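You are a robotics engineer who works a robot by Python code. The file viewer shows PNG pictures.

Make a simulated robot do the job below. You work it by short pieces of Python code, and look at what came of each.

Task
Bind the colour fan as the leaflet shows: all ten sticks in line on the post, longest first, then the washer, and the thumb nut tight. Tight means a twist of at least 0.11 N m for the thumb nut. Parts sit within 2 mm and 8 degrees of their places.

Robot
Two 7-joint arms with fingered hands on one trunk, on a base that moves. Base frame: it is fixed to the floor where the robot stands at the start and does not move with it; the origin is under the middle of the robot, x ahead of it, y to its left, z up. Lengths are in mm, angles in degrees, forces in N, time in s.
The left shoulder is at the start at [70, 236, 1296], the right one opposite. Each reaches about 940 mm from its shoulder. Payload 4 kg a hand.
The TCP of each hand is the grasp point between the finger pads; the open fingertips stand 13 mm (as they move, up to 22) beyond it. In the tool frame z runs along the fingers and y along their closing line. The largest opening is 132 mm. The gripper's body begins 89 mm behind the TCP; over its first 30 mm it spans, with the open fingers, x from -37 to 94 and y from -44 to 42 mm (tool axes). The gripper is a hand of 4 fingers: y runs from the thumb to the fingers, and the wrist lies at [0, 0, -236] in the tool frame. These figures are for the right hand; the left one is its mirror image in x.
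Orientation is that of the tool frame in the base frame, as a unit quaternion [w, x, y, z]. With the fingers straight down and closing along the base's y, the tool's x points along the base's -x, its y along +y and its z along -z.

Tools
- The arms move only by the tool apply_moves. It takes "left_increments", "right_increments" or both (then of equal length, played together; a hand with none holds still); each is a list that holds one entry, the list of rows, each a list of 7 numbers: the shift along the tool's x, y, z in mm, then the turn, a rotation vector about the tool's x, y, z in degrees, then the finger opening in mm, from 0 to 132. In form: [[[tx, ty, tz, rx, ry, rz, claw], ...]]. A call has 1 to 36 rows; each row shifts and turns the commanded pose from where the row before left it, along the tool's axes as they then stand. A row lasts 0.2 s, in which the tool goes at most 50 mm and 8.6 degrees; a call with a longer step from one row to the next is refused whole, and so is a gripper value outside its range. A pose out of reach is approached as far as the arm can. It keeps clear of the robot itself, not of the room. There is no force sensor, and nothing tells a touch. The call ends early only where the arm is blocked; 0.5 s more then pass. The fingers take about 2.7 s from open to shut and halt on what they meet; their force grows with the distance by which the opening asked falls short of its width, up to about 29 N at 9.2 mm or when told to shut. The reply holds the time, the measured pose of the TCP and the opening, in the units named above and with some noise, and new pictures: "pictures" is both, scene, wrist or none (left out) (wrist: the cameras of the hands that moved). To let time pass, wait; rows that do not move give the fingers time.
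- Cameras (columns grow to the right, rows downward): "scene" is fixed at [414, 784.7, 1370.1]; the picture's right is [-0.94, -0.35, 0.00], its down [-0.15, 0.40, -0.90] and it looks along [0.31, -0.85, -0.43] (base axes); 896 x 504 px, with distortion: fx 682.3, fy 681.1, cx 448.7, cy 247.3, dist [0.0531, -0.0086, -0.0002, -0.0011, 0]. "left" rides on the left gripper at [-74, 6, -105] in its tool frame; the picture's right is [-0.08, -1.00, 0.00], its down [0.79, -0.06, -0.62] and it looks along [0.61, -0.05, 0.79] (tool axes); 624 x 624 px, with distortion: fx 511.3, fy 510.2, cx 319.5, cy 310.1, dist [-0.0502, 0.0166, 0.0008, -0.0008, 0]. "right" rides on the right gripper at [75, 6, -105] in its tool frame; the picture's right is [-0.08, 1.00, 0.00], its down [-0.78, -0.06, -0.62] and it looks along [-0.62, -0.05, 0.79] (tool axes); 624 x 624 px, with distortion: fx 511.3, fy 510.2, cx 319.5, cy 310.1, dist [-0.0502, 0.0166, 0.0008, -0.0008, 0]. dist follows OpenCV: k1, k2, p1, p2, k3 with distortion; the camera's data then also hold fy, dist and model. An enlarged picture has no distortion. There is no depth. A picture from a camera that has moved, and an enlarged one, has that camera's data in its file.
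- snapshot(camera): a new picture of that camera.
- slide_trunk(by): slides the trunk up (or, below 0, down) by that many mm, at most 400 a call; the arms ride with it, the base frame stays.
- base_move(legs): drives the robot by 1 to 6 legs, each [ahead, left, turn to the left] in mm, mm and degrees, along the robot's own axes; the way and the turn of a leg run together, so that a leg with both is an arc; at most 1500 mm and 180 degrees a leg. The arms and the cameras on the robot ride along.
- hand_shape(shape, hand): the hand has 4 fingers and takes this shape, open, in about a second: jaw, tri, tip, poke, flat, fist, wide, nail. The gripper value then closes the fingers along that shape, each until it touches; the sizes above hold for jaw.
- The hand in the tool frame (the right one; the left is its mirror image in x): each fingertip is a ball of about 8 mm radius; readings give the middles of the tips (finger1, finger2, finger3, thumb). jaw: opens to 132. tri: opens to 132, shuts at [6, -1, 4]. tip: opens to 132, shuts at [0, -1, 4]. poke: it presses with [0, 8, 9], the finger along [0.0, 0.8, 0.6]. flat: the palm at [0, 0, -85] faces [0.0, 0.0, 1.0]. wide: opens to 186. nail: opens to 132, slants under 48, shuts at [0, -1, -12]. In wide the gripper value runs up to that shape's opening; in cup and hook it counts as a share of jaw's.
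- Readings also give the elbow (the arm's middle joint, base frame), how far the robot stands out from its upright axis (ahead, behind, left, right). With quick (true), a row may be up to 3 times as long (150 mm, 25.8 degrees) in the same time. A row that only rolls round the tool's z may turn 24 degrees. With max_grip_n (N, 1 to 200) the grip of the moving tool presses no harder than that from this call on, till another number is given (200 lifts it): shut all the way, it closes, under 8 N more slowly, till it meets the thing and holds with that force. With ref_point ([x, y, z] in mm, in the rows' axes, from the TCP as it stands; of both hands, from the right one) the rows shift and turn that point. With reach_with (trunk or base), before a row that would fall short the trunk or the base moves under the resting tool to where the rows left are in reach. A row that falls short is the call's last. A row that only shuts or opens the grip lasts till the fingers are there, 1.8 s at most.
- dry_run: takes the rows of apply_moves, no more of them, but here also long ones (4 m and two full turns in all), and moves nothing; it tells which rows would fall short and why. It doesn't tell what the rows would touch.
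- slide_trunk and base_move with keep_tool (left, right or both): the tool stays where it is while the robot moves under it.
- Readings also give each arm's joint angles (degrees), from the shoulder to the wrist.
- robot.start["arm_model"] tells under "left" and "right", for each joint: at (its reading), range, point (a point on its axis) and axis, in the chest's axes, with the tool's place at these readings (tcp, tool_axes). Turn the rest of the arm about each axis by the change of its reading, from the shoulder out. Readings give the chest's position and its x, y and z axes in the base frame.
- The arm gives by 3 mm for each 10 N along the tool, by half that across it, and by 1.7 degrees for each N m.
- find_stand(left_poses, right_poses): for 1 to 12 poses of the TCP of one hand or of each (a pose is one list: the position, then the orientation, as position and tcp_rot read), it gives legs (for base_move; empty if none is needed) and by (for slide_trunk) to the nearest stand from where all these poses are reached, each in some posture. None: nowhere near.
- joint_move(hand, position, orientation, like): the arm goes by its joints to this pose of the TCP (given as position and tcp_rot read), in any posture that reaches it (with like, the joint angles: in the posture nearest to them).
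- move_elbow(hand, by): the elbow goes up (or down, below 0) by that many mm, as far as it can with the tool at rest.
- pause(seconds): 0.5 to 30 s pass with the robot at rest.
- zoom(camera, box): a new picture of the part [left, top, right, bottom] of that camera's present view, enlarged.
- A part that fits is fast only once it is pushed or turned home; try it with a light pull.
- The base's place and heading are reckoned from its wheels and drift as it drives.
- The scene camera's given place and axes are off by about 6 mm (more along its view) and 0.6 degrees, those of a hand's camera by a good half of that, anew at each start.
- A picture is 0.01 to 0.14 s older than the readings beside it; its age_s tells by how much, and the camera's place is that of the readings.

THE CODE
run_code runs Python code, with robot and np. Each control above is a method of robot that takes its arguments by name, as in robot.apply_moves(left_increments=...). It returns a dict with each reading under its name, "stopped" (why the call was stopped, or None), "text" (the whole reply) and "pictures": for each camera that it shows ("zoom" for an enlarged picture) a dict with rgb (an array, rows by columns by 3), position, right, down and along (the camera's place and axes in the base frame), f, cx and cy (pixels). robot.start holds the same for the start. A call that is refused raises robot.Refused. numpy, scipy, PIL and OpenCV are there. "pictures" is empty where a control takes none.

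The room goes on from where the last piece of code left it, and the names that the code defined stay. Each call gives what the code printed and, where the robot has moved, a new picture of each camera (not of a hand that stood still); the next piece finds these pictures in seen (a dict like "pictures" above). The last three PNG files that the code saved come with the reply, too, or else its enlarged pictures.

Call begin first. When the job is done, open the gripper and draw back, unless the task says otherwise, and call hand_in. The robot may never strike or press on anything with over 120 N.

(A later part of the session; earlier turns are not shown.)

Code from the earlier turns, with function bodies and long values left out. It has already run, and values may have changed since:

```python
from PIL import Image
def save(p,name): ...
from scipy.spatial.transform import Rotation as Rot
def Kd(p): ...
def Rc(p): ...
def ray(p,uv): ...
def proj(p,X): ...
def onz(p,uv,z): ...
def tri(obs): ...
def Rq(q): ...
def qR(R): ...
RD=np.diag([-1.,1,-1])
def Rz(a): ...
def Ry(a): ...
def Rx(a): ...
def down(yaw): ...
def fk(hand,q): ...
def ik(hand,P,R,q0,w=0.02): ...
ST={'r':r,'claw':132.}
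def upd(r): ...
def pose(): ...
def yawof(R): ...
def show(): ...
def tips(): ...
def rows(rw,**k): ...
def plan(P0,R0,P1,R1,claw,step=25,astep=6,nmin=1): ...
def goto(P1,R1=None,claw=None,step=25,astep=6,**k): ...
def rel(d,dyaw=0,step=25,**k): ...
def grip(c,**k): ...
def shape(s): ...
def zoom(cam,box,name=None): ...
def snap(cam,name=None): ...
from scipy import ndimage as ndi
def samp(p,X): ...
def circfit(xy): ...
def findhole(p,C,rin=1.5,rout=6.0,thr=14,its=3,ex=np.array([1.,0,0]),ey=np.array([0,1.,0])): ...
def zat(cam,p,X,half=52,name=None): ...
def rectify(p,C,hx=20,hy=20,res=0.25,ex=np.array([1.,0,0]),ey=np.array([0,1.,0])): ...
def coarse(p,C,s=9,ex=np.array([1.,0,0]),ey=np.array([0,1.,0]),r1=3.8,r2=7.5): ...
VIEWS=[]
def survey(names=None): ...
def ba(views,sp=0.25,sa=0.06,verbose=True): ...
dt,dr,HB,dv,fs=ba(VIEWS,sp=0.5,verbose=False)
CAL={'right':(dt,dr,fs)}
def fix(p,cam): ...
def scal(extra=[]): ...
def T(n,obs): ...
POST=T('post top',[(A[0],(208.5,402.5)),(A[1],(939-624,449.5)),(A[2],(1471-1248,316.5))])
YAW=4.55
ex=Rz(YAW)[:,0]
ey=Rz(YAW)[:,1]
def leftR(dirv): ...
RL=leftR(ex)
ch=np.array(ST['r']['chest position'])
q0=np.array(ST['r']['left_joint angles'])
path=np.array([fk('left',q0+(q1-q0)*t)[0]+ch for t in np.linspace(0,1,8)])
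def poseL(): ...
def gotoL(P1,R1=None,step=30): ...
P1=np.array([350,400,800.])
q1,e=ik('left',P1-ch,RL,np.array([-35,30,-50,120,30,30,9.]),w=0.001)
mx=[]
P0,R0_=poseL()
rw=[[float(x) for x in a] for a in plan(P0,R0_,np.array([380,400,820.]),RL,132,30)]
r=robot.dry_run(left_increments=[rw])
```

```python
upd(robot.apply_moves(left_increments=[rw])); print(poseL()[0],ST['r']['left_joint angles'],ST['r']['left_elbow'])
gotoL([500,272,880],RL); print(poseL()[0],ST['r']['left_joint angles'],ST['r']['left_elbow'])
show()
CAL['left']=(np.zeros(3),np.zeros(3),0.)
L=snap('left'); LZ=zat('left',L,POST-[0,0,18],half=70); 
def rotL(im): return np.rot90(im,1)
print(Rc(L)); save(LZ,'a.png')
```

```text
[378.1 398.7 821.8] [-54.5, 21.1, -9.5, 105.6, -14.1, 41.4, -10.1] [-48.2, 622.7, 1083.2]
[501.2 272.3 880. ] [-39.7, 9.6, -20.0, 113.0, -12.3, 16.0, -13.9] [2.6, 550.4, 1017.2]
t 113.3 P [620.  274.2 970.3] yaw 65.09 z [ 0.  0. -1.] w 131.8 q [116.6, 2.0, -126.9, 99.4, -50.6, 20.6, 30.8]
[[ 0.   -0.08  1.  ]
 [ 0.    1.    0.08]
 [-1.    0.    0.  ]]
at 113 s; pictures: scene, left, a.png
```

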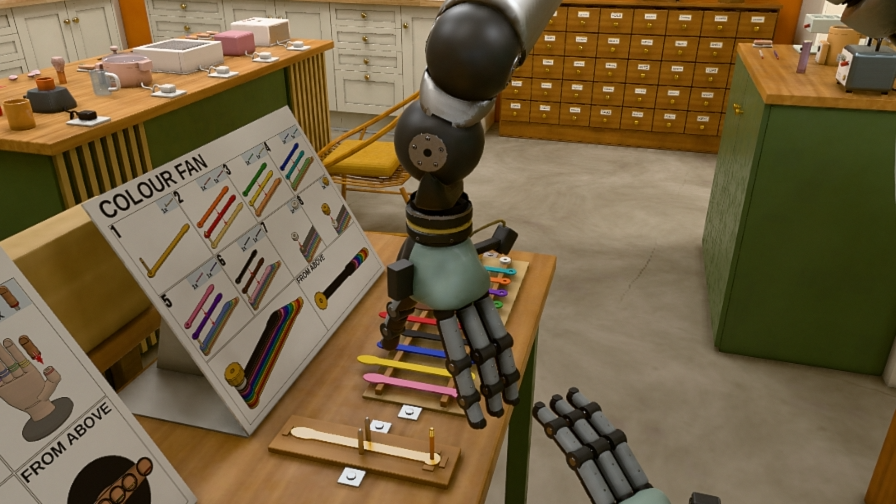

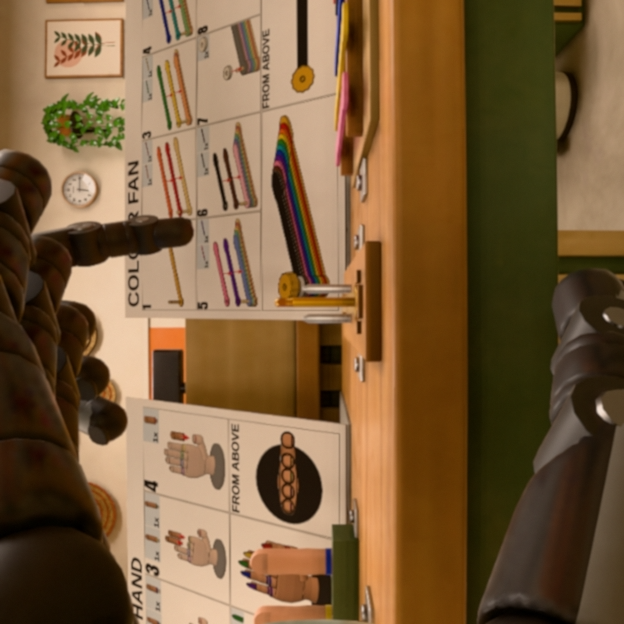

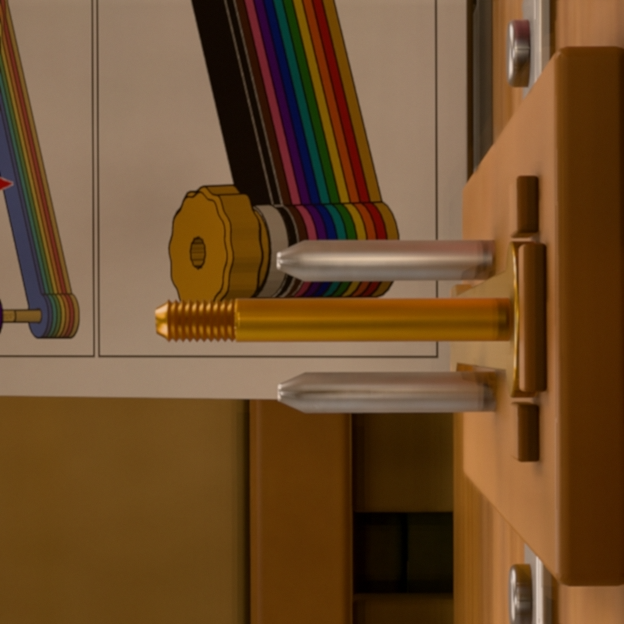

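```python
print(L['position'],poseL()[0])
LOFF=np.array(L['position'])-poseL()[0]
def leftat(X,zc=878,back=260):
    c=np.array(X,float)-ex*back; c[2]=zc
    return gotoL(c-LOFF,RL)
def lview(X,half=52):
    L=snap('left'); z=fix(zat('left',fix(L,'left'),X,half=half),'left'); return z
def up(z): return np.ascontiguousarray(np.rot90(z['rgb'],-1))
def moveto(P,R,n=2,**k):
    for i in range(n):
        r=goto(P,R,**k)
        if r.get('stopped'): break
    return r
goto([680,100,990],down(YAW)); shape('tip'); grip(19,max_grip_n=12)
G=45
Pg=HB['red']+ex*G; Pg[2]=866.5+4.5
leftat(HB['red']); print(poseL()[0],ST['r']['left_joint angles'])
moveto(Pg+[0,0,30],down(YAW)); show(); print(tips())
LZ=lview(Pg+[0,0,10],half=60); Image.fromarray(up(LZ)).save('a.png')
p=fix(snap('right'),'right'); RZ=fix(zat('right',p,pose()[0]-[0,0,4],half=130,name='b.png'),'right')
```

```text
[372.4 265.9 878.6] [501.2 272.3 880. ]
[514.5  16.1 883.6] [-14.8, -6.3, -60.8, 85.4, 26.1, 13.2, -16.2]
t 125.9 P [690.2  33.4 901.2] yaw 4.24 z [ 0.01 -0.   -1.  ] w 17.7 q [103.4, 33.1, -126.5, 93.1, -60.3, 8.9, 54.8]
[[ 23.3 102.8 -13.7]
 [  1.3  16.9   4.8]
 [-22.6 102.2 -12.4]
 [ -0.5 -18.6   3.5]]
at 126 s; pictures: scene, right, left, a.png, b.png
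```

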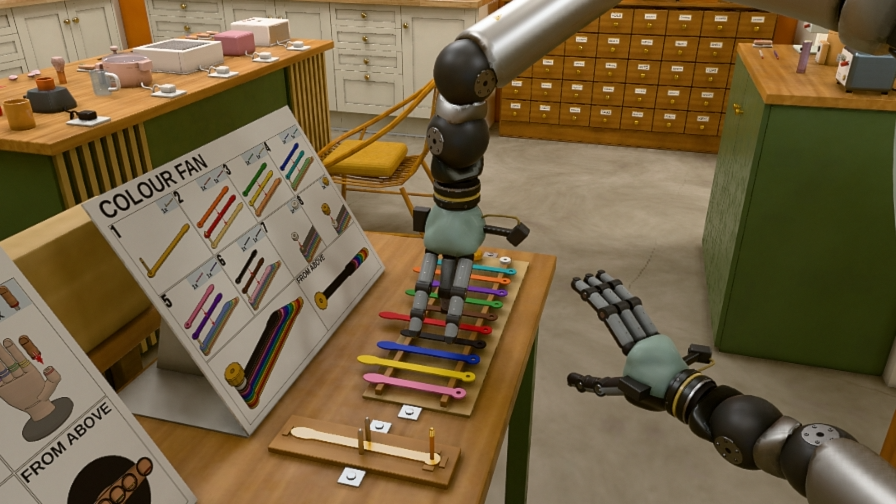

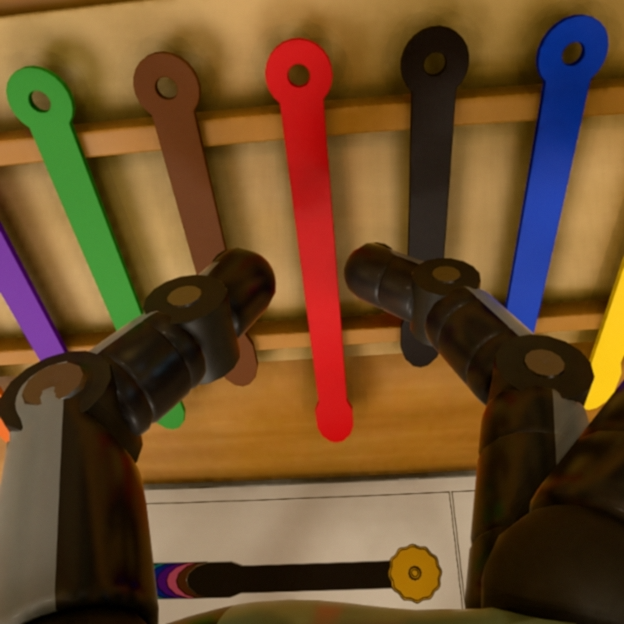

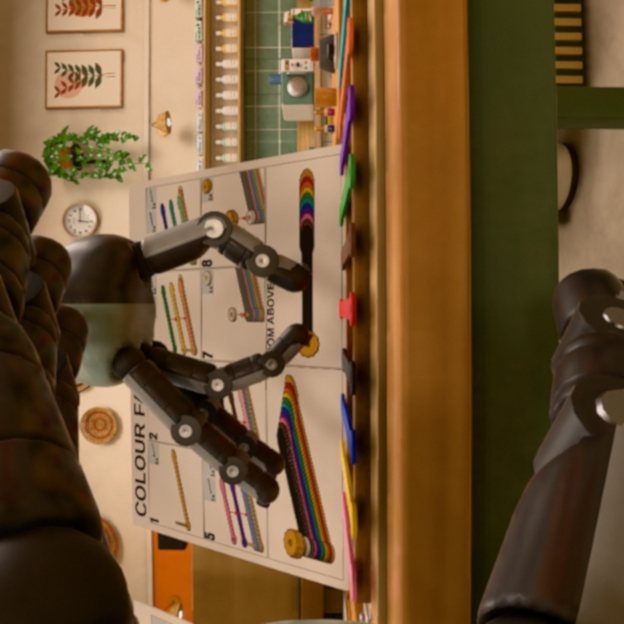

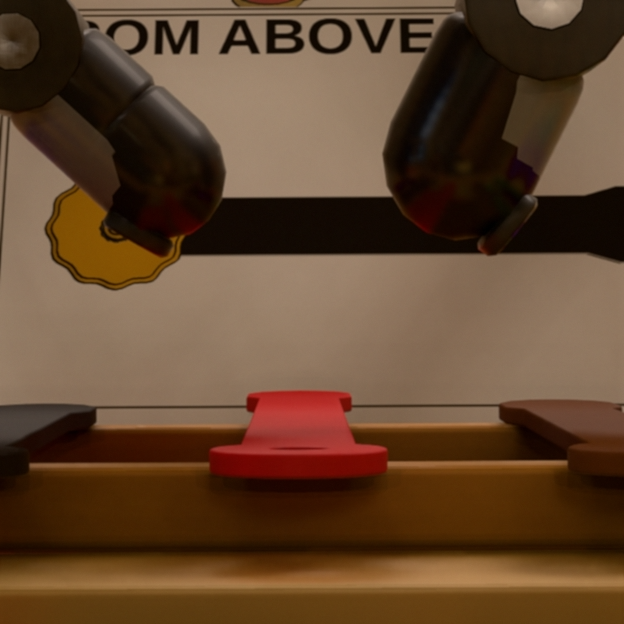

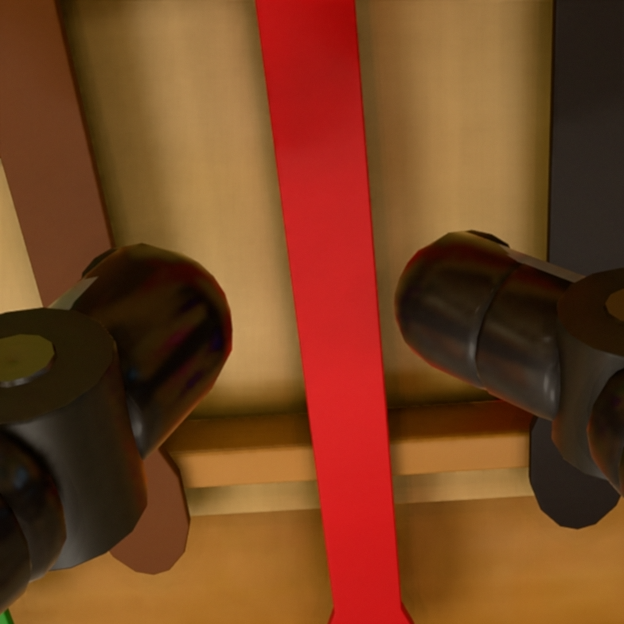

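```python
def relw(d,n=None,claw=None,step=25,**k):
    # pure relative shift in base axes
    P,R=pose(); d=np.array(d,float); n=n or int(max(1,np.ceil(np.linalg.norm(d)/step)))
    c=ST['claw'] if claw is None else claw
    return rows([list(R.T@d/n)+[0,0,0,c]]*n,**k)
def seehole(X,p=None,rin=1.5):
    p=p or fix(snap('right'),'right'); z=fix(zat('right',p,X,half=60),'right'); C,sc=coarse(z,X,s=5); f=findhole(z,C); return f,z
def truepos():
    f,z=seehole(HB['red']); P,R=pose(); return P+HB['red']-f[0]
T0=truepos();P0=pose()[0];cum=np.zeros(3)
for d in [(0,0.5,0),(0,0.5,0),(0,-0.5,0),(0,-0.5,0),(0.5,0,0),(0.5,0,0),(-1,0,0),(0,0,-5),(0,0,-5),(0,0,5),(0,0,5)]:
    relw(d); cum+=d; P,R=pose(); print(cum,'read',P-P0,'seen',(truepos()-T0)[:2],np.degrees(Rot.from_matrix(R@down(YAW).T).as_rotvec()),ST['r']['right_gripper_width'])
```

```text
[0.  0.5 0. ] read [0.2 3.  0.8] seen [0.26 3.13] [-0.21 -0.47 -0.31] 17.7
[0. 1. 0.] read [0.1 3.  0.8] seen [0.15 3.15] [-0.21 -0.47 -0.31] 17.7
[0.  0.5 0. ] read [0.1 3.  0.7] seen [0.22 3.17] [-0.21 -0.47 -0.31] 17.7
[0. 0. 0.] read [0.1 3.  0.7] seen [0.22 3.15] [-0.21 -0.47 -0.31] 17.7
[0.5 0.  0. ] read [1.2 1.  0.2] seen [1.47 1.25] [-0.21 -0.47 -0.31] 17.7
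[1. 0. 0.] read [ 2.4  2.1 -1.2] seen [3.16 1.78] [-0.21 -0.47 -0.31] 17.7
[0. 0. 0.] read [ 1.9  1.7 -1.3] seen [2.7  1.44] [-0.21 -0.47 -0.31] 17.7
[ 0.  0. -5.] read [ 0.3  1.7 -5.5] seen [1.04 1.28] [-0.21 -0.47 -0.31] 17.7
[  0.   0. -10.] read [  0.8   0.5 -10.4] seen [1.77 0.03] [-0.21 -0.47 -0.31] 17.7
[ 0.  0. -5.] read [ 1.4  1.4 -4.8] seen [1.26 1.18] [-0.21 -0.58 -0.31] 17.7
[0. 0. 0.] read [-0.6  1.9  0.1] seen [0.4  1.48] [-0.21 -0.47 -0.31] 17.7
at 132 s; pictures: scene, 284_zoom.png, 287_zoom.png, 290_zoom.png
```

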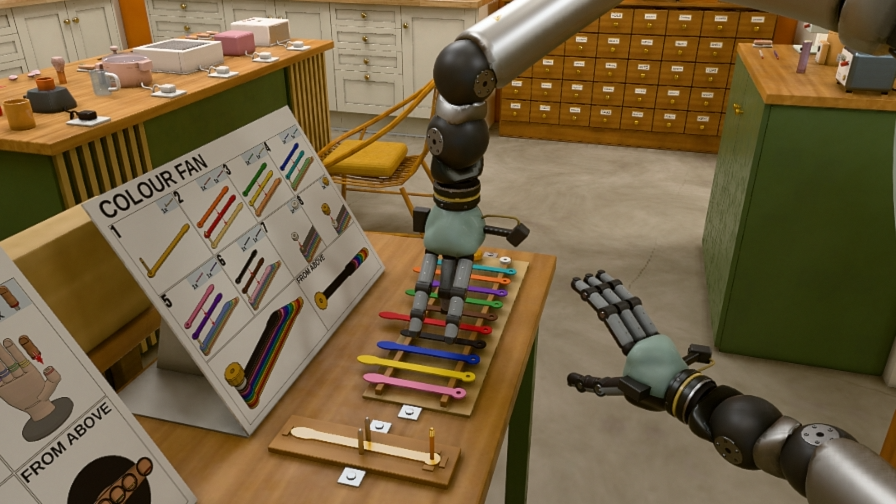

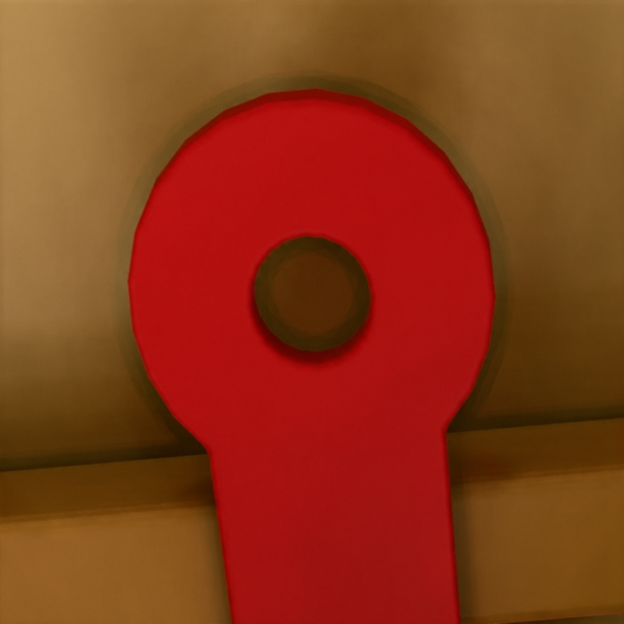

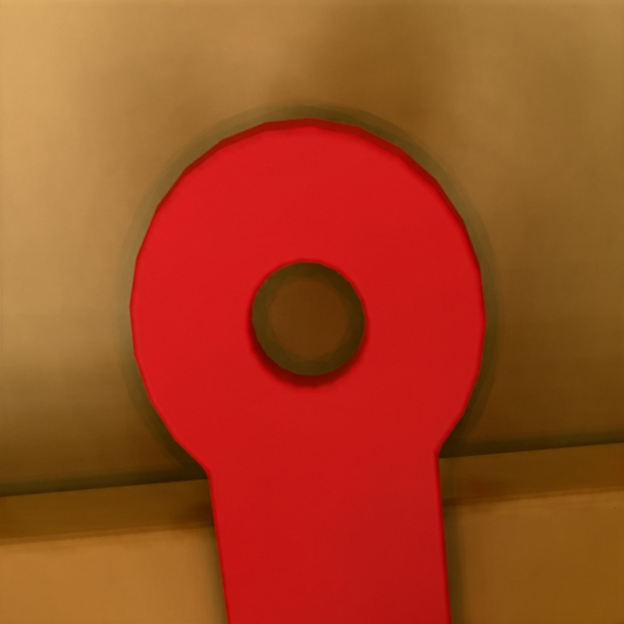

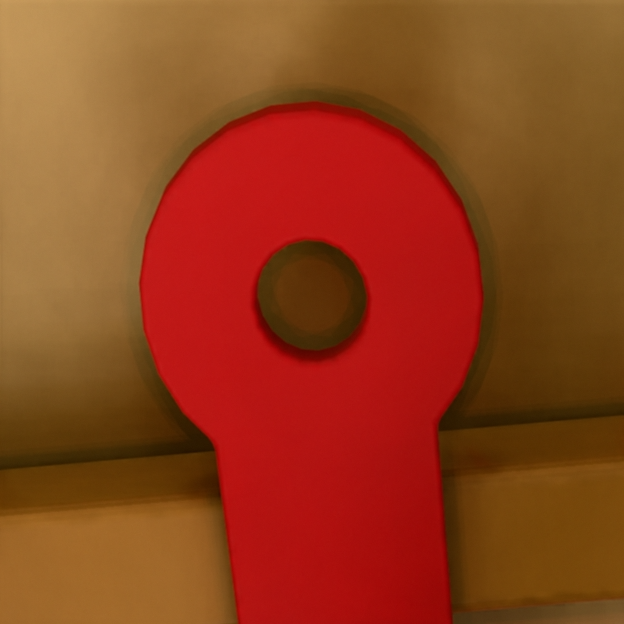

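```python
relw([0,0,12])
def test(seq):
    P0=pose()[0];cum=np.zeros(3);last=P0
    for d,n in seq:
        t0=ST['r']['time_s']; relw(d,n=n); cum+=d; P,R=pose(); print(np.array(d),n,'step',P-last,'resid',P-P0-cum,'dt %.1f'%(ST['r']['time_s']-t0),ST['r']['right_joint angles'][:4]); last=P
test([((0,0,0),1)]*2+[((0,0.2,0),1)]*6+[((0,0,0),3)]+[((0,-0.4,0),1)]*4+[((0,1,0),5)]*3+[((0,0,-3),10)]*2+[((0,0,3),10)]*2+[((0,0,-1),1)]*3+[((0,0,1),1)]*3)
print(ST['r']['text'])
```

```text
[0 0 0] 1 step [ 0.   0.1 -0.1] resid [ 0.   0.1 -0.1] dt 0.2 [104.3, 33.7, -125.6, 93.7]
[0 0 0] 1 step [-0.1  0.   0. ] resid [-0.1  0.1 -0.1] dt 0.3 [104.3, 33.7, -125.6, 93.7]
[0.  0.2 0. ] 1 step [0. 0. 0.] resid [-0.1 -0.1 -0.1] dt 0.3 [104.3, 33.7, -125.6, 93.7]
[0.  0.2 0. ] 1 step [-0.1  0.9  0.1] resid [-0.2  0.6  0. ] dt 0.5 [104.2, 33.5, -125.5, 93.6]
[0.  0.2 0. ] 1 step [0. 0. 0.] resid [-0.2  0.4  0. ] dt 0.3 [104.2, 33.5, -125.5, 93.6]
[0.  0.2 0. ] 1 step [ 0.   0.  -0.1] resid [-0.2  0.2 -0.1] dt 0.3 [104.2, 33.5, -125.5, 93.6]
[0.  0.2 0. ] 1 step [0.  0.  0.1] resid [-0.2  0.   0. ] dt 0.3 [104.2, 33.5, -125.5, 93.6]
[0.  0.2 0. ] 1 step [ 0.1 -0.1  0. ] resid [-0.1 -0.3  0. ] dt 0.3 [104.2, 33.5, -125.5, 93.6]
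[0 0 0] 3 step [-0.1  0.   0. ] resid [-0.2 -0.3  0. ] dt 0.7 [104.2, 33.5, -125.5, 93.6]
[ 0.  -0.4  0. ] 1 step [0.1 0.  0. ] resid [-0.1  0.1  0. ] dt 0.3 [104.2, 33.5, -125.5, 93.6]
[ 0.  -0.4  0. ] 1 step [-0.2 -0.1 -0.1] resid [-0.3  0.4 -0.1] dt 0.5 [104.2, 33.6, -125.5, 93.6]
[ 0.  -0.4  0. ] 1 step [-0.1 -0.2  0. ] resid [-0.4  0.6 -0.1] dt 0.3 [104.2, 33.6, -125.5, 93.7]
[ 0.  -0.4  0. ] 1 step [0.9 0.1 0.1] resid [0.5 1.1 0. ] dt 0.5 [104.2, 33.6, -125.5, 93.7]
[0 1 0] 5 step [-0.8  0.7  0.7] resid [-0.3  0.8  0.7] dt 1.1 [104.3, 33.5, -125.5, 93.7]
[0 1 0] 5 step [-0.5  0.4 -0.1] resid [-0.8  0.2  0.6] dt 1.3 [104.3, 33.5, -125.4, 93.8]
[0 1 0] 5 step [0.  1.2 0. ] resid [-0.8  0.4  0.6] dt 1.1 [104.2, 33.4, -125.4, 93.7]
[ 0  0 -3] 10 step [ 0.   1.5 -3.9] resid [-0.8  1.9 -0.3] dt 2.3 [103.8, 33.3, -125.4, 93.4]
[ 0  0 -3] 10 step [ 0.  -1.7 -2.9] resid [-0.8  0.2 -0.2] dt 2.1 [103.5, 33.3, -125.4, 93.4]
[0 0 3] 10 step [-1.3  0.6  3.7] resid [-2.1  0.8  0.5] dt 2.1 [103.8, 33.4, -125.3, 93.6]
[0 0 3] 10 step [ 0.8 -0.7  1.8] resid [-1.3  0.1 -0.7] dt 2.1 [104.1, 33.5, -125.2, 93.7]
[ 0  0 -1] 1 step [ 0.   1.4 -0.1] resid [-1.3  1.5  0.2] dt 0.5 [103.9, 33.3, -125.2, 93.6]
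[ 0  0 -1] 1 step [ 1.  -0.7 -1.2] resid [-0.3  0.8  0. ] dt 0.6 [103.8, 33.4, -125.2, 93.6]
[ 0  0 -1] 1 step [0.1 0.  0. ] resid [-0.2  0.8  1. ] dt 0.3 [103.8, 33.4, -125.2, 93.6]
[0 0 1] 1 step [0.  0.  0.1] resid [-0.2  0.8  0.1] dt 0.3 [103.8, 33.4, -125.2, 93.6]
[0 0 1] 1 step [-0.2  0.3  0.4] resid [-0.4  1.1 -0.5] dt 0.4 [103.9, 33.4, -125.1, 93.5]
[0 0 1] 1 step [ 0.1 -1.   0.9] resid [-0.3  0.1 -0.6] dt 0.7 [104.1, 33.5, -125.0, 93.8]
time_s: 152.0
left_position: [515.3, 15.6, 882.7]
left_tcp_rot: [0.608, 0.635, 0.309, 0.362]
left_gripper_width: 131.9
left_shape: jaw
left_fingertips: [[-22.6, 73.6, 5.1], [0.4, 74.0, 4.6], [23.3, 74.0, 4.8], [-0.1, -75.8, 3.6]]
left_joint angles: [-14.6, -6.1, -60.9, 85.5, 26.2, 13.0, -16.0]
left_elbow: [129.2, 441.1, 957.8]
right_position: [690.8, 36.7, 912.2]
right_tcp_rot: [0.004, -0.037, 0.999, -0.002]
right_gripper_width: 17.7
right_shape: tip
right_fingertips: [[23.3, 102.8, -13.7], [1.3, 16.9, 4.8], [-22.6, 102.2, -12.4], [-0.5, -18.6, 3.5]]
right_joint angles: [104.1, 33.5, -125.0, 93.8, -62.1, 9.3, 55.0]
right_elbow: [495.3, -139.7, 1354.0]
right joints allow a turn about the tool's z of: [120.0, -230.0]
trunk travel left (down, up): [-775.0, 165.0]
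robot x, y, heading: [129.8, 266.2, 0.1]
stands out: [611.0, 288.0, 297.0, 491.0]
chest position: [134.3, 264.0, 1295.8]
chest axes: [[1.0, 0.0004, -0.0025], [-0.0004, 1.0, 0.0014], [0.0025, -0.0014, 1.0]]
at 152 s; pictures: scene, right
```

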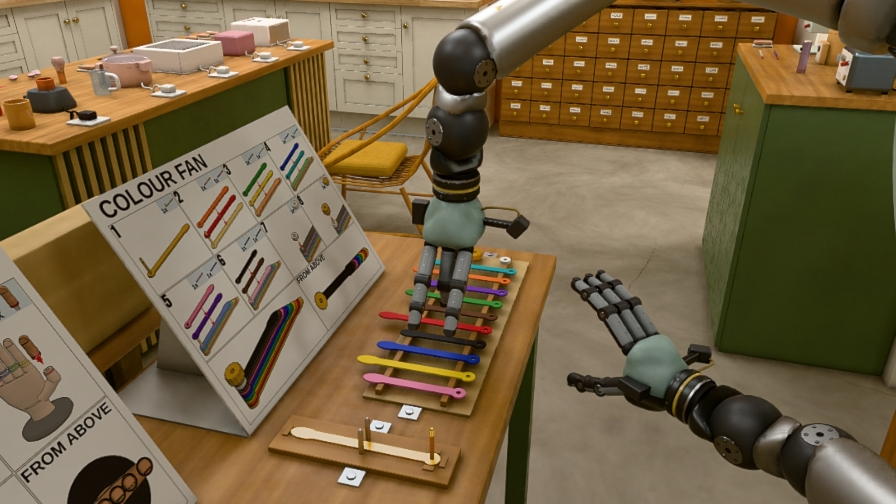

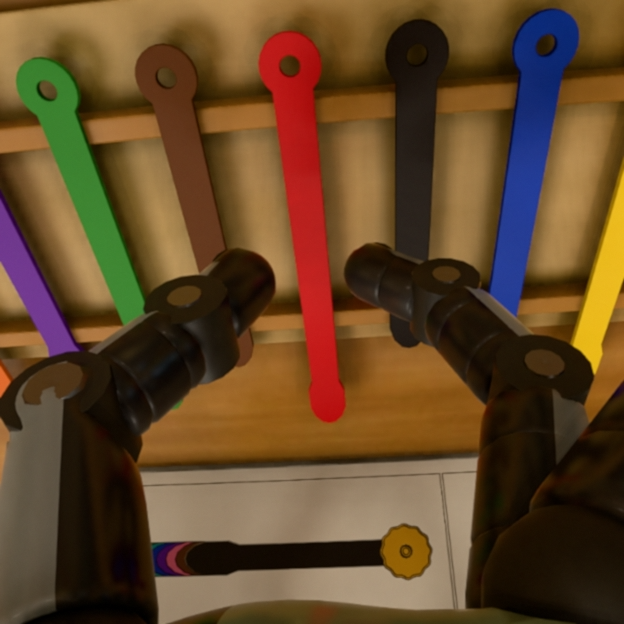

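```python
# camera in tool frame (mean over views), corrected
Rs=Rot.from_matrix([v['R'].T@v['Rc'] for v in VIEWS]).mean().as_matrix(); ps=np.mean([v['R'].T@(v['pos']-v['P']) for v in VIEWS],0)
print(ps); CT_p=ps+Rs@dt; CT_R=Rs@Rot.from_rotvec(np.radians(dr)).as_matrix(); print(CT_p,CT_R[:,2])
def intool(p):
    q=dict(p); q['position']=CT_p; q['right'],q['down'],q['along']=CT_R.T; return q
q=intool(RZ)
for uv in [(232,328),(394,305)]:
    o,v=ray(q,uv); print(o+v*(0-o[0])/v[0])
def servo(target,R=None,tol=(0.6,0.5,0.4),n=8,meas=None,gain=0.7,verbose=False):
    tol=np.array(tol)
    for i in range(n+1):
        P=meas() if meas else pose()[0]; e=np.array(target)-P
        if verbose: print('   e',e)
        if np.all(abs(e)<=tol) or i==n: break
        d=e*(gain if np.linalg.norm(e)<3 else 1)
        r=relw(d,step=8)
        if r.get('stopped'): break
    return e
G=38
Pg=HB['red']+ex*G-ey*0.7; Pg[2]=871.7
goto(Pg+[0,0,16],down(YAW)); print(servo(Pg+[0,0,16],tol=(1,0.7,1))); show()
relw([0,0,-13],step=5); print(servo(Pg+[0,0,3],tol=(1,0.6,1))); show()
LZ=lview(Pg,half=52); Image.fromarray(up(LZ)).save('a.png')
```

```text
[  75.01    5.86 -104.34]
[  77.9     8.27 -110.7 ] [-0.61 -0.05  0.79]
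[ 0.   -9.62  3.26]
[0.   8.97 5.77]
[ 0.46 -0.06  0.1 ]
t 153.5 P [682.7  33.7 887.6] yaw 4.59 z [-0.  0. -1.] w 17.7 q [102.4, 33.3, -127.0, 93.2, -59.4, 8.9, 54.2]
[-0.44  0.14 -0.7 ]
t 154.9 P [683.6  33.5 875.4] yaw 4.59 z [-0.  0. -1.] w 17.7 q [100.9, 33.1, -127.1, 92.3, -58.5, 8.1, 53.7]
at 155 s; pictures: scene, right, a.png
```

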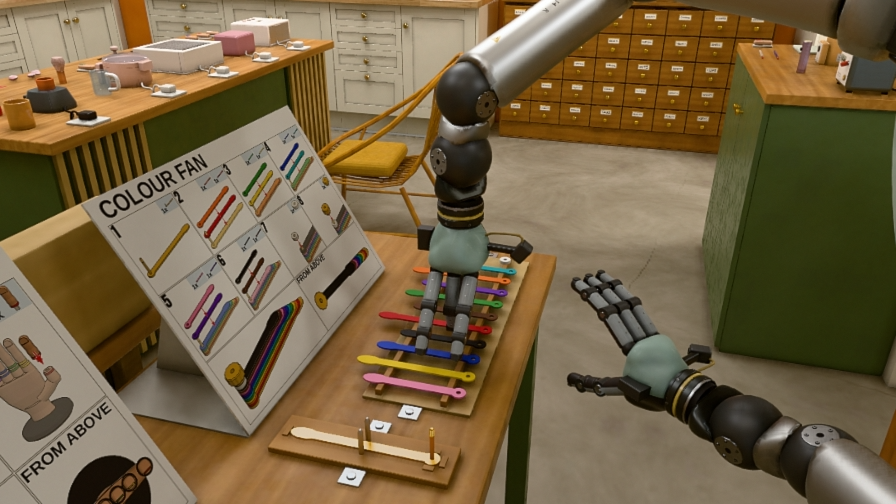

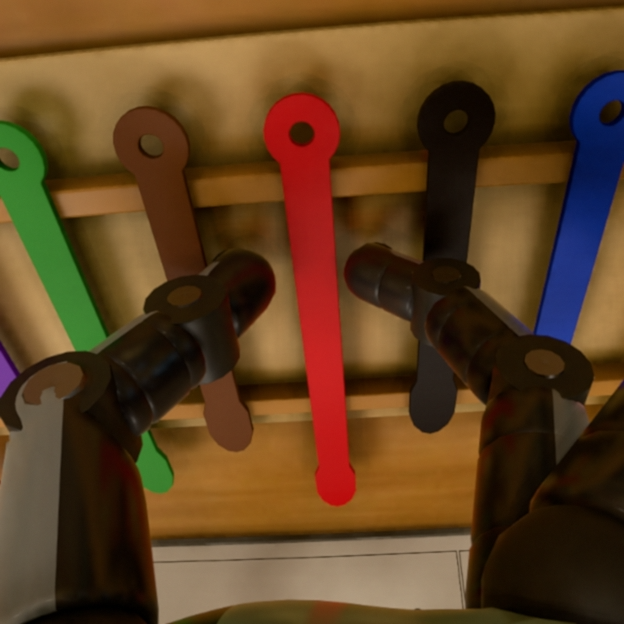

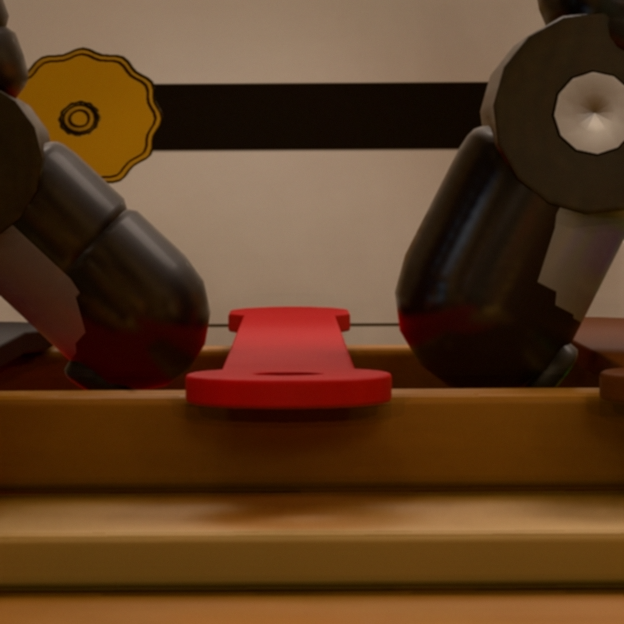

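```python
Pg=HB['red']+ex*G+ey*0.4; Pg[2]=871.2
print(servo(Pg,tol=(1.2,0.5,0.35),n=10)); show()
a=up(lview(Pg,half=52))
grip(0,max_grip_n=10); grip(0); show(); print(tips())
b=up(lview(Pg,half=52)); Image.fromarray(np.hstack([a,b])).save('a.png')
```

```text
[ 0.58  0.63 -0.8 ]
t 160.1 P [682.5  34.1 872. ] yaw 4.59 z [-0.  0. -1.] w 17.7 q [100.3, 33.0, -127.0, 92.1, -58.4, 7.7, 53.8]
t 162.1 P [682.4  34.1 872. ] yaw 4.59 z [-0.  0. -1.] w 8.8 q [100.3, 33.0, -127.0, 92.1, -58.4, 7.7, 53.8]
[[ 23.2  85.3   0.3]
 [ -0.4  11.3   4.9]
 [-22.9  81.3   2.5]
 [ -0.8 -13.    2.7]]
at 162 s; pictures: scene, right, a.png
```

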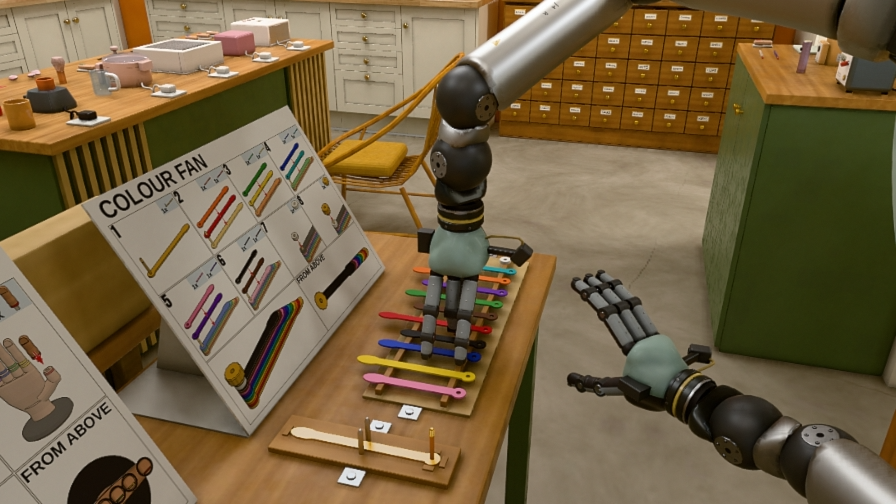

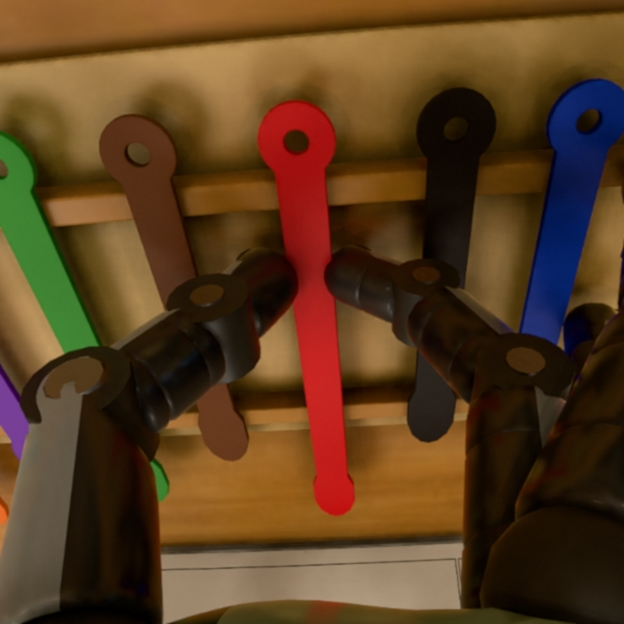

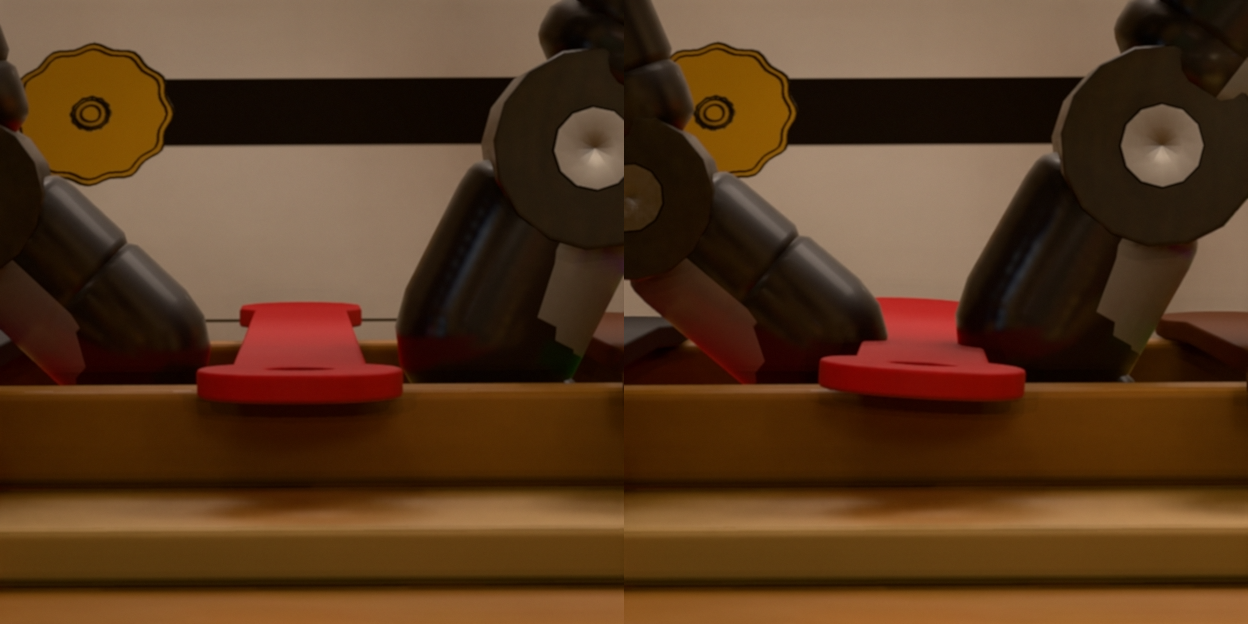

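```python
relw([0,0,12],step=4); relw([0,0,38],step=10); show(); print(tips())
p=fix(snap('right'),'right')
for n in ['brown','black','blue']:
    f,z=seehole(HB[n],p); print(n,f[0]-HB[n],f[1])
Sx=fix(snap('scene'),'scene')
for n in ['black','blue','yellow','pink']:
    z=fix(zat('scene',Sx,HB[n],half=74),'scene'); C,sc=coarse(z,HB[n],s=6); f=findhole(z,C); print(n,f[0]-HB[n],f[1])
Image.fromarray(up(lview(pose()[0]-[0,0,5],half=70))).save('a.png')
z=zat('scene',Sx,pose()[0]+[30,0,-20],half=110,name='b.png')
```

```text
t 164.9 P [681.2  33.8 920.3] yaw 4.59 z [-0.  0. -1.] w 0.1 q [105.4, 34.4, -125.6, 95.4, -62.2, 10.4, 54.9]
[[ 23.6  82.3   2.1]
 [  0.    3.7   3.2]
 [-23.1  85.7  -0.2]
 [  0.2  -6.3   2.5]]
brown [-0.53 -1.6   0.  ] 3.040903796815848
black [-0.65  0.15  0.  ] 3.121078170193162
blue [-0.19 -6.9   0.  ] 2.970787667889418
black [-0.03  0.52  0.  ] 3.0411778684188953
blue [ 0.56 -6.5   0.  ] 3.053744877657004
yellow [-0.    0.05  0.  ] 3.08980722635527
pink [ 0.05 -0.22  0.  ] 3.025447646755124
at 165 s; pictures: scene, right, a.png, b.png
```

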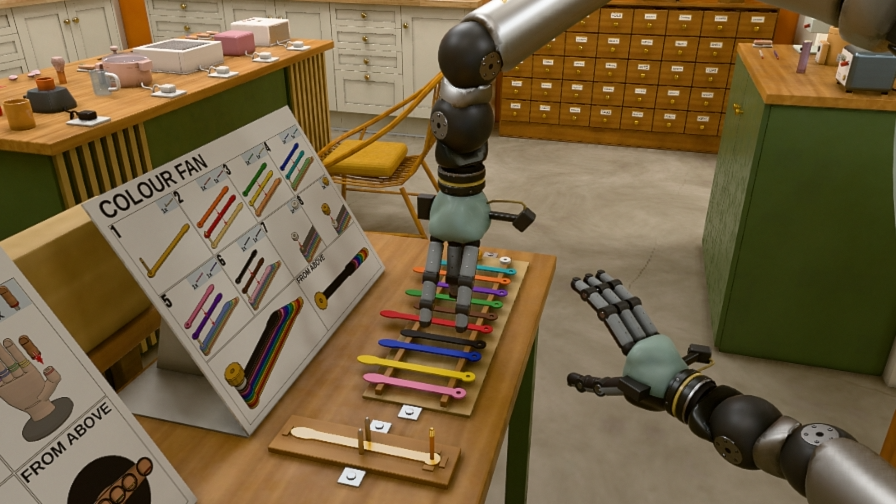

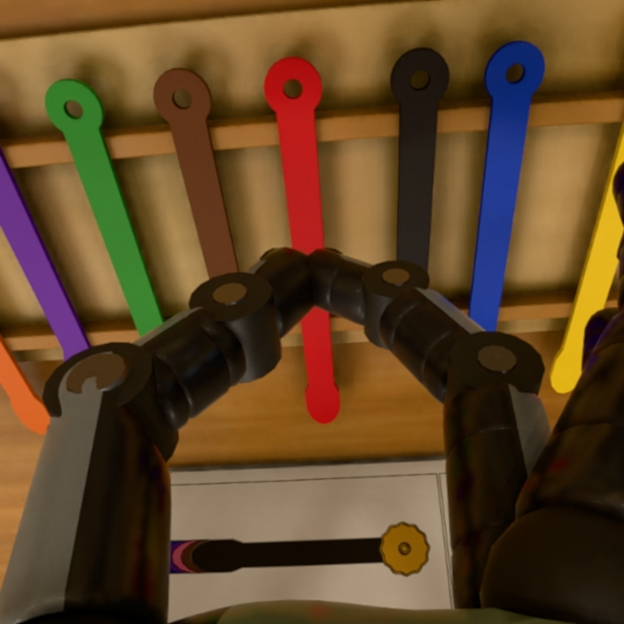

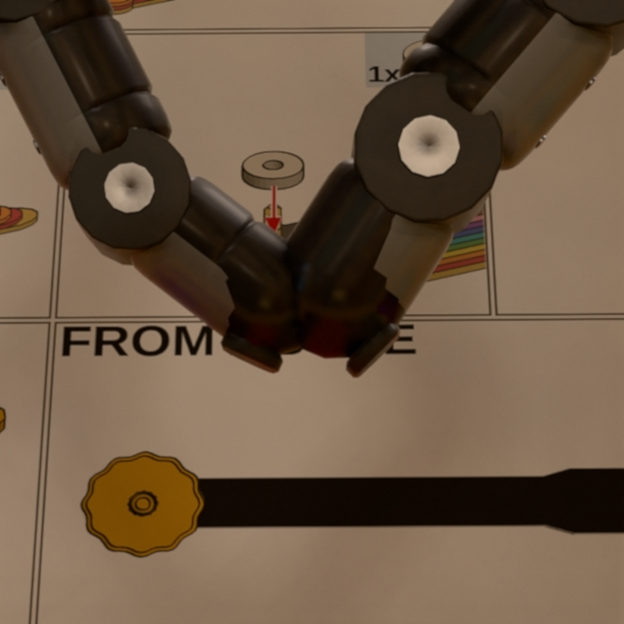

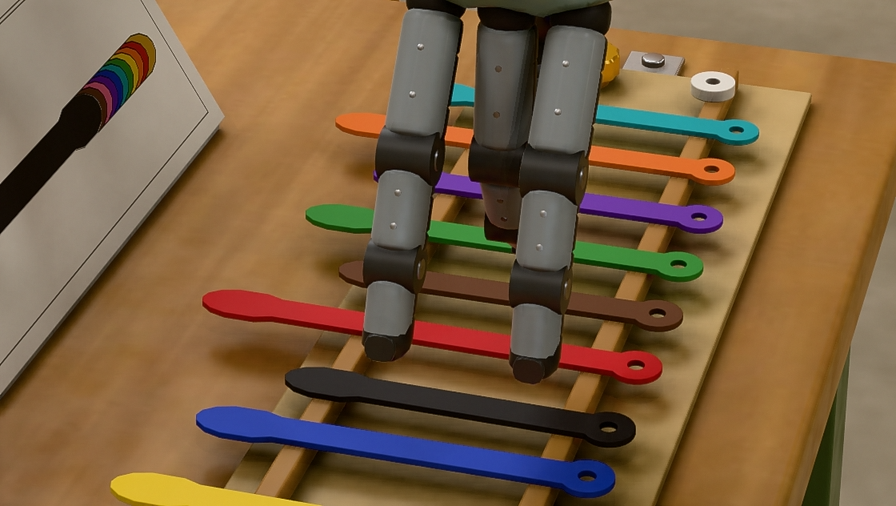

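```python
for c,g in [(19,200),(8,200),(19,200),(5,200),(19,200),(2,200),(19,5),(8,5),(19,5),(0,5),(19,200)]:
    grip(c,max_grip_n=g); grip(c); print(c,g,ST['r']['right_gripper_width'],tips()[:,1:].tolist())
p=fix(snap('right'),'right'); f,z=seehole(HB['red'],p); print(f[0]-HB['red'])
```

```text
19 200 19.4 [[102.9, -11.4], [18.5, 5.1], [100.4, -11.4], [-19.3, 4.4]]
8 200 8.5 [[98.0, -8.8], [11.4, 5.2], [99.4, -9.6], [-13.2, 2.8]]
19 200 19.8 [[98.3, -8.3], [17.9, 5.4], [101.6, -11.5], [-18.7, 3.1]]
5 200 5.6 [[97.3, -8.7], [10.0, 4.6], [102.1, -11.2], [-12.0, 2.9]]
19 200 20.5 [[102.6, -13.3], [17.4, 5.0], [102.1, -11.2], [-19.1, 3.1]]
2 200 0.0 [[87.5, -1.1], [3.9, 4.7], [89.4, -0.7], [-6.5, 2.2]]
19 5 18.8 [[101.3, -12.2], [16.9, 5.1], [103.2, -12.0], [-19.2, 4.6]]
8 5 7.9 [[102.4, -12.7], [12.3, 5.1], [102.4, -11.5], [-13.0, 3.6]]
19 5 19.2 [[102.4, -12.7], [18.1, 5.3], [102.4, -11.5], [-18.9, 3.5]]
0 5 0.0 [[91.4, -3.2], [6.5, 4.7], [88.6, -2.0], [-7.3, 2.7]]
19 200 19.8 [[101.7, -12.1], [17.3, 4.6], [99.7, -8.8], [-19.6, 2.8]]
[-0.69 -2.89  0.  ]
at 183 s; pictures: scene, right, 382_zoom.png
```

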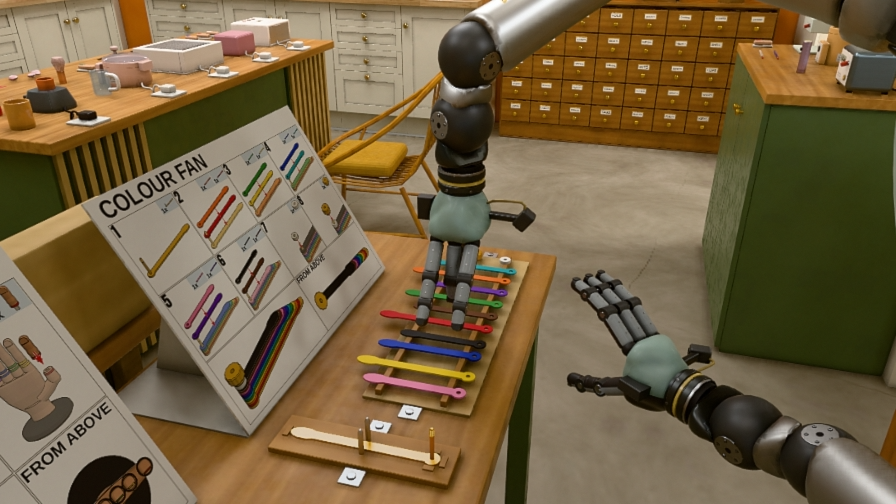

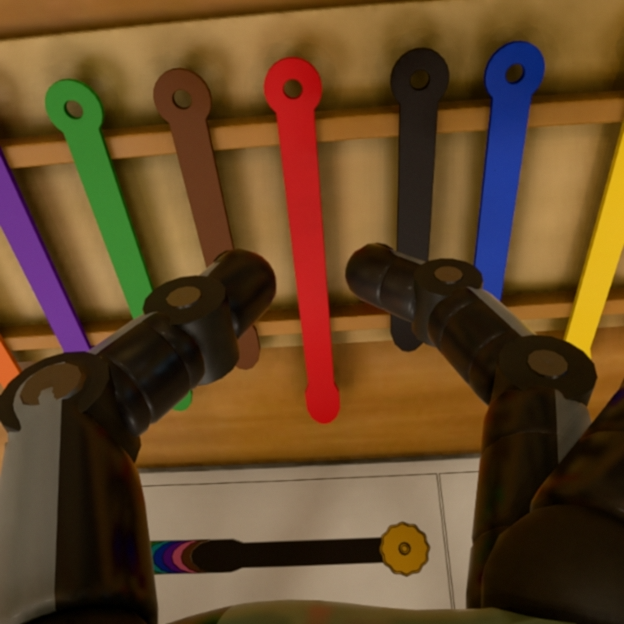

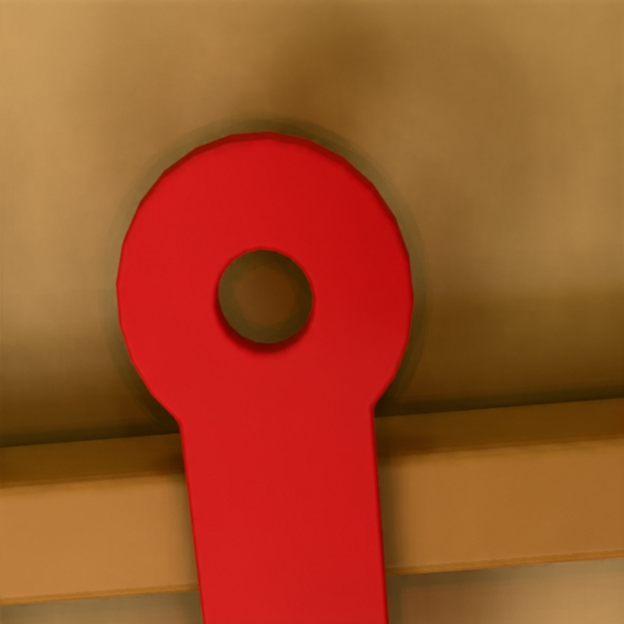

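```python
def stickdir(p,Hc,yaw0,s0=14,s1=60):
    e1=Rz(yaw0)[:,0];e2=Rz(yaw0)[:,1]
    ss=np.arange(s0,s1,1.0); ts=np.arange(-14,14.001,0.05)
    I=samp(p,Hc+ss[:,None,None]*e1+ts[None,:,None]*e2); I=ndi.gaussian_filter1d(I,2,axis=1)
    out=[];c=len(ts)//2
    for s,row in zip(ss,I):
        ref=np.median(row[c-30:c+30],0); d=np.linalg.norm(row-ref,axis=1); thr=max(12,0.12*np.linalg.norm(ref))
        a=np.nonzero(d[c:]>thr)[0]; b=np.nonzero(d[:c][::-1]>thr)[0]
        if len(a) and len(b):
            tp=ts[c+a[0]];tm=ts[c-1-b[0]]
            if 11<tp-tm<13.2: out.append((s,(tp+tm)/2,tp-tm))
    if len(out)<8: return None
    o=np.array(out); k=np.polyfit(o[:,0],o[:,1],1); r=o[:,1]-np.polyval(k,o[:,0]); g=abs(r)<max(0.08,2*r.std()); k=np.polyfit(o[g,0],o[g,1],1)
    return yaw0+np.degrees(np.arctan(k[0])),k[1],np.median(o[:,2]),int(g.sum())
def measure(n,X=None,s=6,s1=60):
    X=HB[n] if X is None else X
    p=fix(snap('right'),'right'); z=fix(zat('right',p,X,half=60),'right'); C,sc=coarse(z,X,s=s); f=findhole(z,C)
    z2=fix(zat('right',p,f[0]+ex*(14+s1)/2,half=130),'right'); d=stickdir(z2,f[0],YAW,s1=s1)
    return f,d
ROLL=3.5
def Rg(yaw): return Rz(yaw)@Rx(ROLL)@RD
f,d=measure('red'); print(f,d)
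def gpose(Hc,yaw,g,z): 
    P=Hc+Rz(yaw)[:,0]*g+Rz(yaw)[:,1]*0.1; P[2]=z; return P
Pg=gpose(f[0],d[0],G,870.8)
goto(Pg+[0,0,20],Rg(d[0])); print(servo(Pg+[0,0,20],tol=(1.2,0.8,1.2))); show()
f,d=measure('red',f[0],s1=36); print(f,d)
Pg=gpose(f[0],d[0],G,870.8)
relw([0,0,-16],step=5); print(servo(Pg+[0,0,3],tol=(1.2,0.7,1.2)))
print(servo(Pg,tol=(1.5,0.7,0.4),n=6)); show()
Image.fromarray(up(lview(Pg,half=52))).save('a.png')
```

```text
(array([644.53,  28.43, 867.44]), np.float64(2.9744415822561336), np.float64(0.014795264646275008)) (np.float64(4.250538199338173), np.float64(-0.061401480110810244), np.float64(11.600000000000165), 46)
[-0.08  0.35  0.1 ]
t 185.3 P [682.5  31.  890.7] yaw 4.24 z [-0.    0.06 -1.  ] w 19.8 q [101.5, 36.5, -125.6, 93.6, -58.0, 9.3, 52.4]
(array([645.39,  28.63, 867.44]), np.float64(2.9606969212089096), np.float64(0.001231834583351965)) (np.float64(4.801758177689678), np.float64(-0.24754204398428065), np.float64(11.500000000000163), 21)
[-0.75  0.11 -0.3 ]
[ 0.15 -0.29 -0.3 ]
t 188.6 P [683.1  32.2 871.1] yaw 4.24 z [-0.    0.06 -1.  ] w 19.8 q [99.0, 35.7, -125.7, 91.8, -56.6, 8.2, 51.7]
at 189 s; pictures: scene, right, a.png
```

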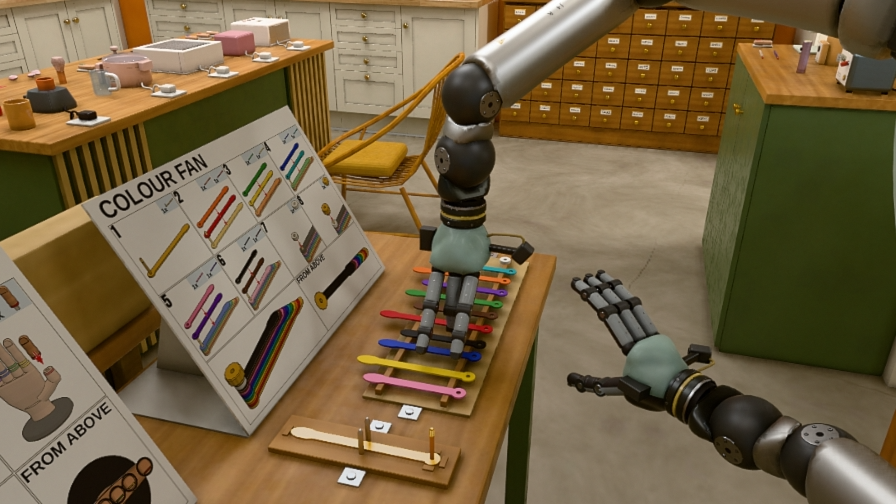

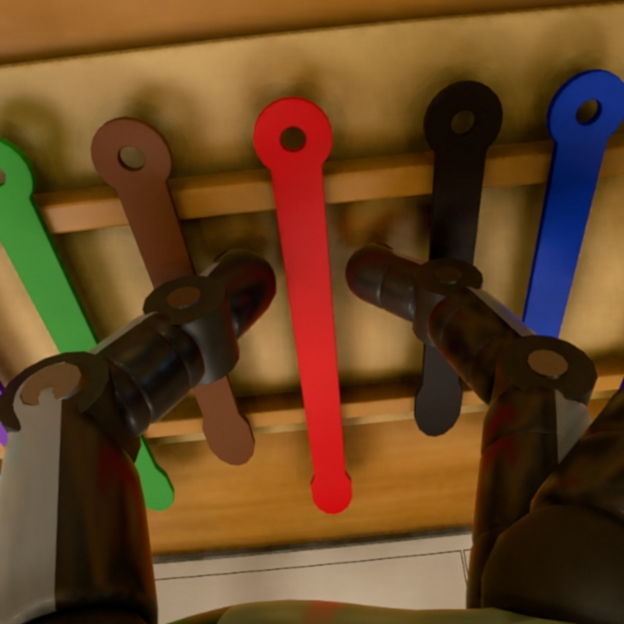

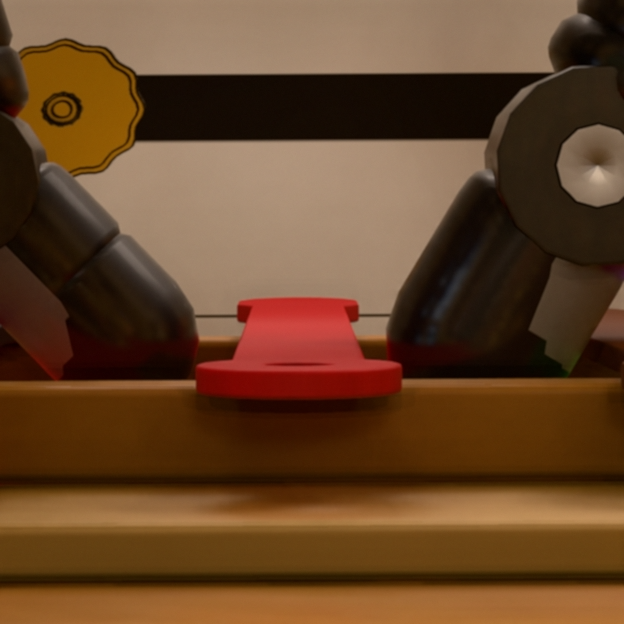

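```python
Pg2=Pg+[0,-0.3,-0.9]
print(servo(Pg2,tol=(1.5,0.8,0.4),n=3)); show()
a=up(lview(Pg,half=52))
grip(8,max_grip_n=200); grip(8); show(); print(tips().tolist())
b=up(lview(Pg,half=52)); Image.fromarray(np.hstack([a,b])).save('a.png')
```

```text
[-0.25 -0.39 -1.1 ]
t 190.0 P [683.5  32.  871. ] yaw 4.23 z [ 0.    0.06 -1.  ] w 19.2 q [98.9, 35.6, -125.7, 91.6, -56.6, 8.2, 51.7]
t 191.8 P [684.4  31.5 869.4] yaw 4.24 z [-0.    0.06 -1.  ] w 12.1 q [98.8, 35.6, -125.8, 91.7, -56.5, 8.1, 51.6]
[[22.8, 83.2, 2.4], [0.0, 10.9, 3.7], [-23.7, 87.4, -0.2], [0.0, -12.5, 1.7]]
at 192 s; pictures: scene, right, a.png
```

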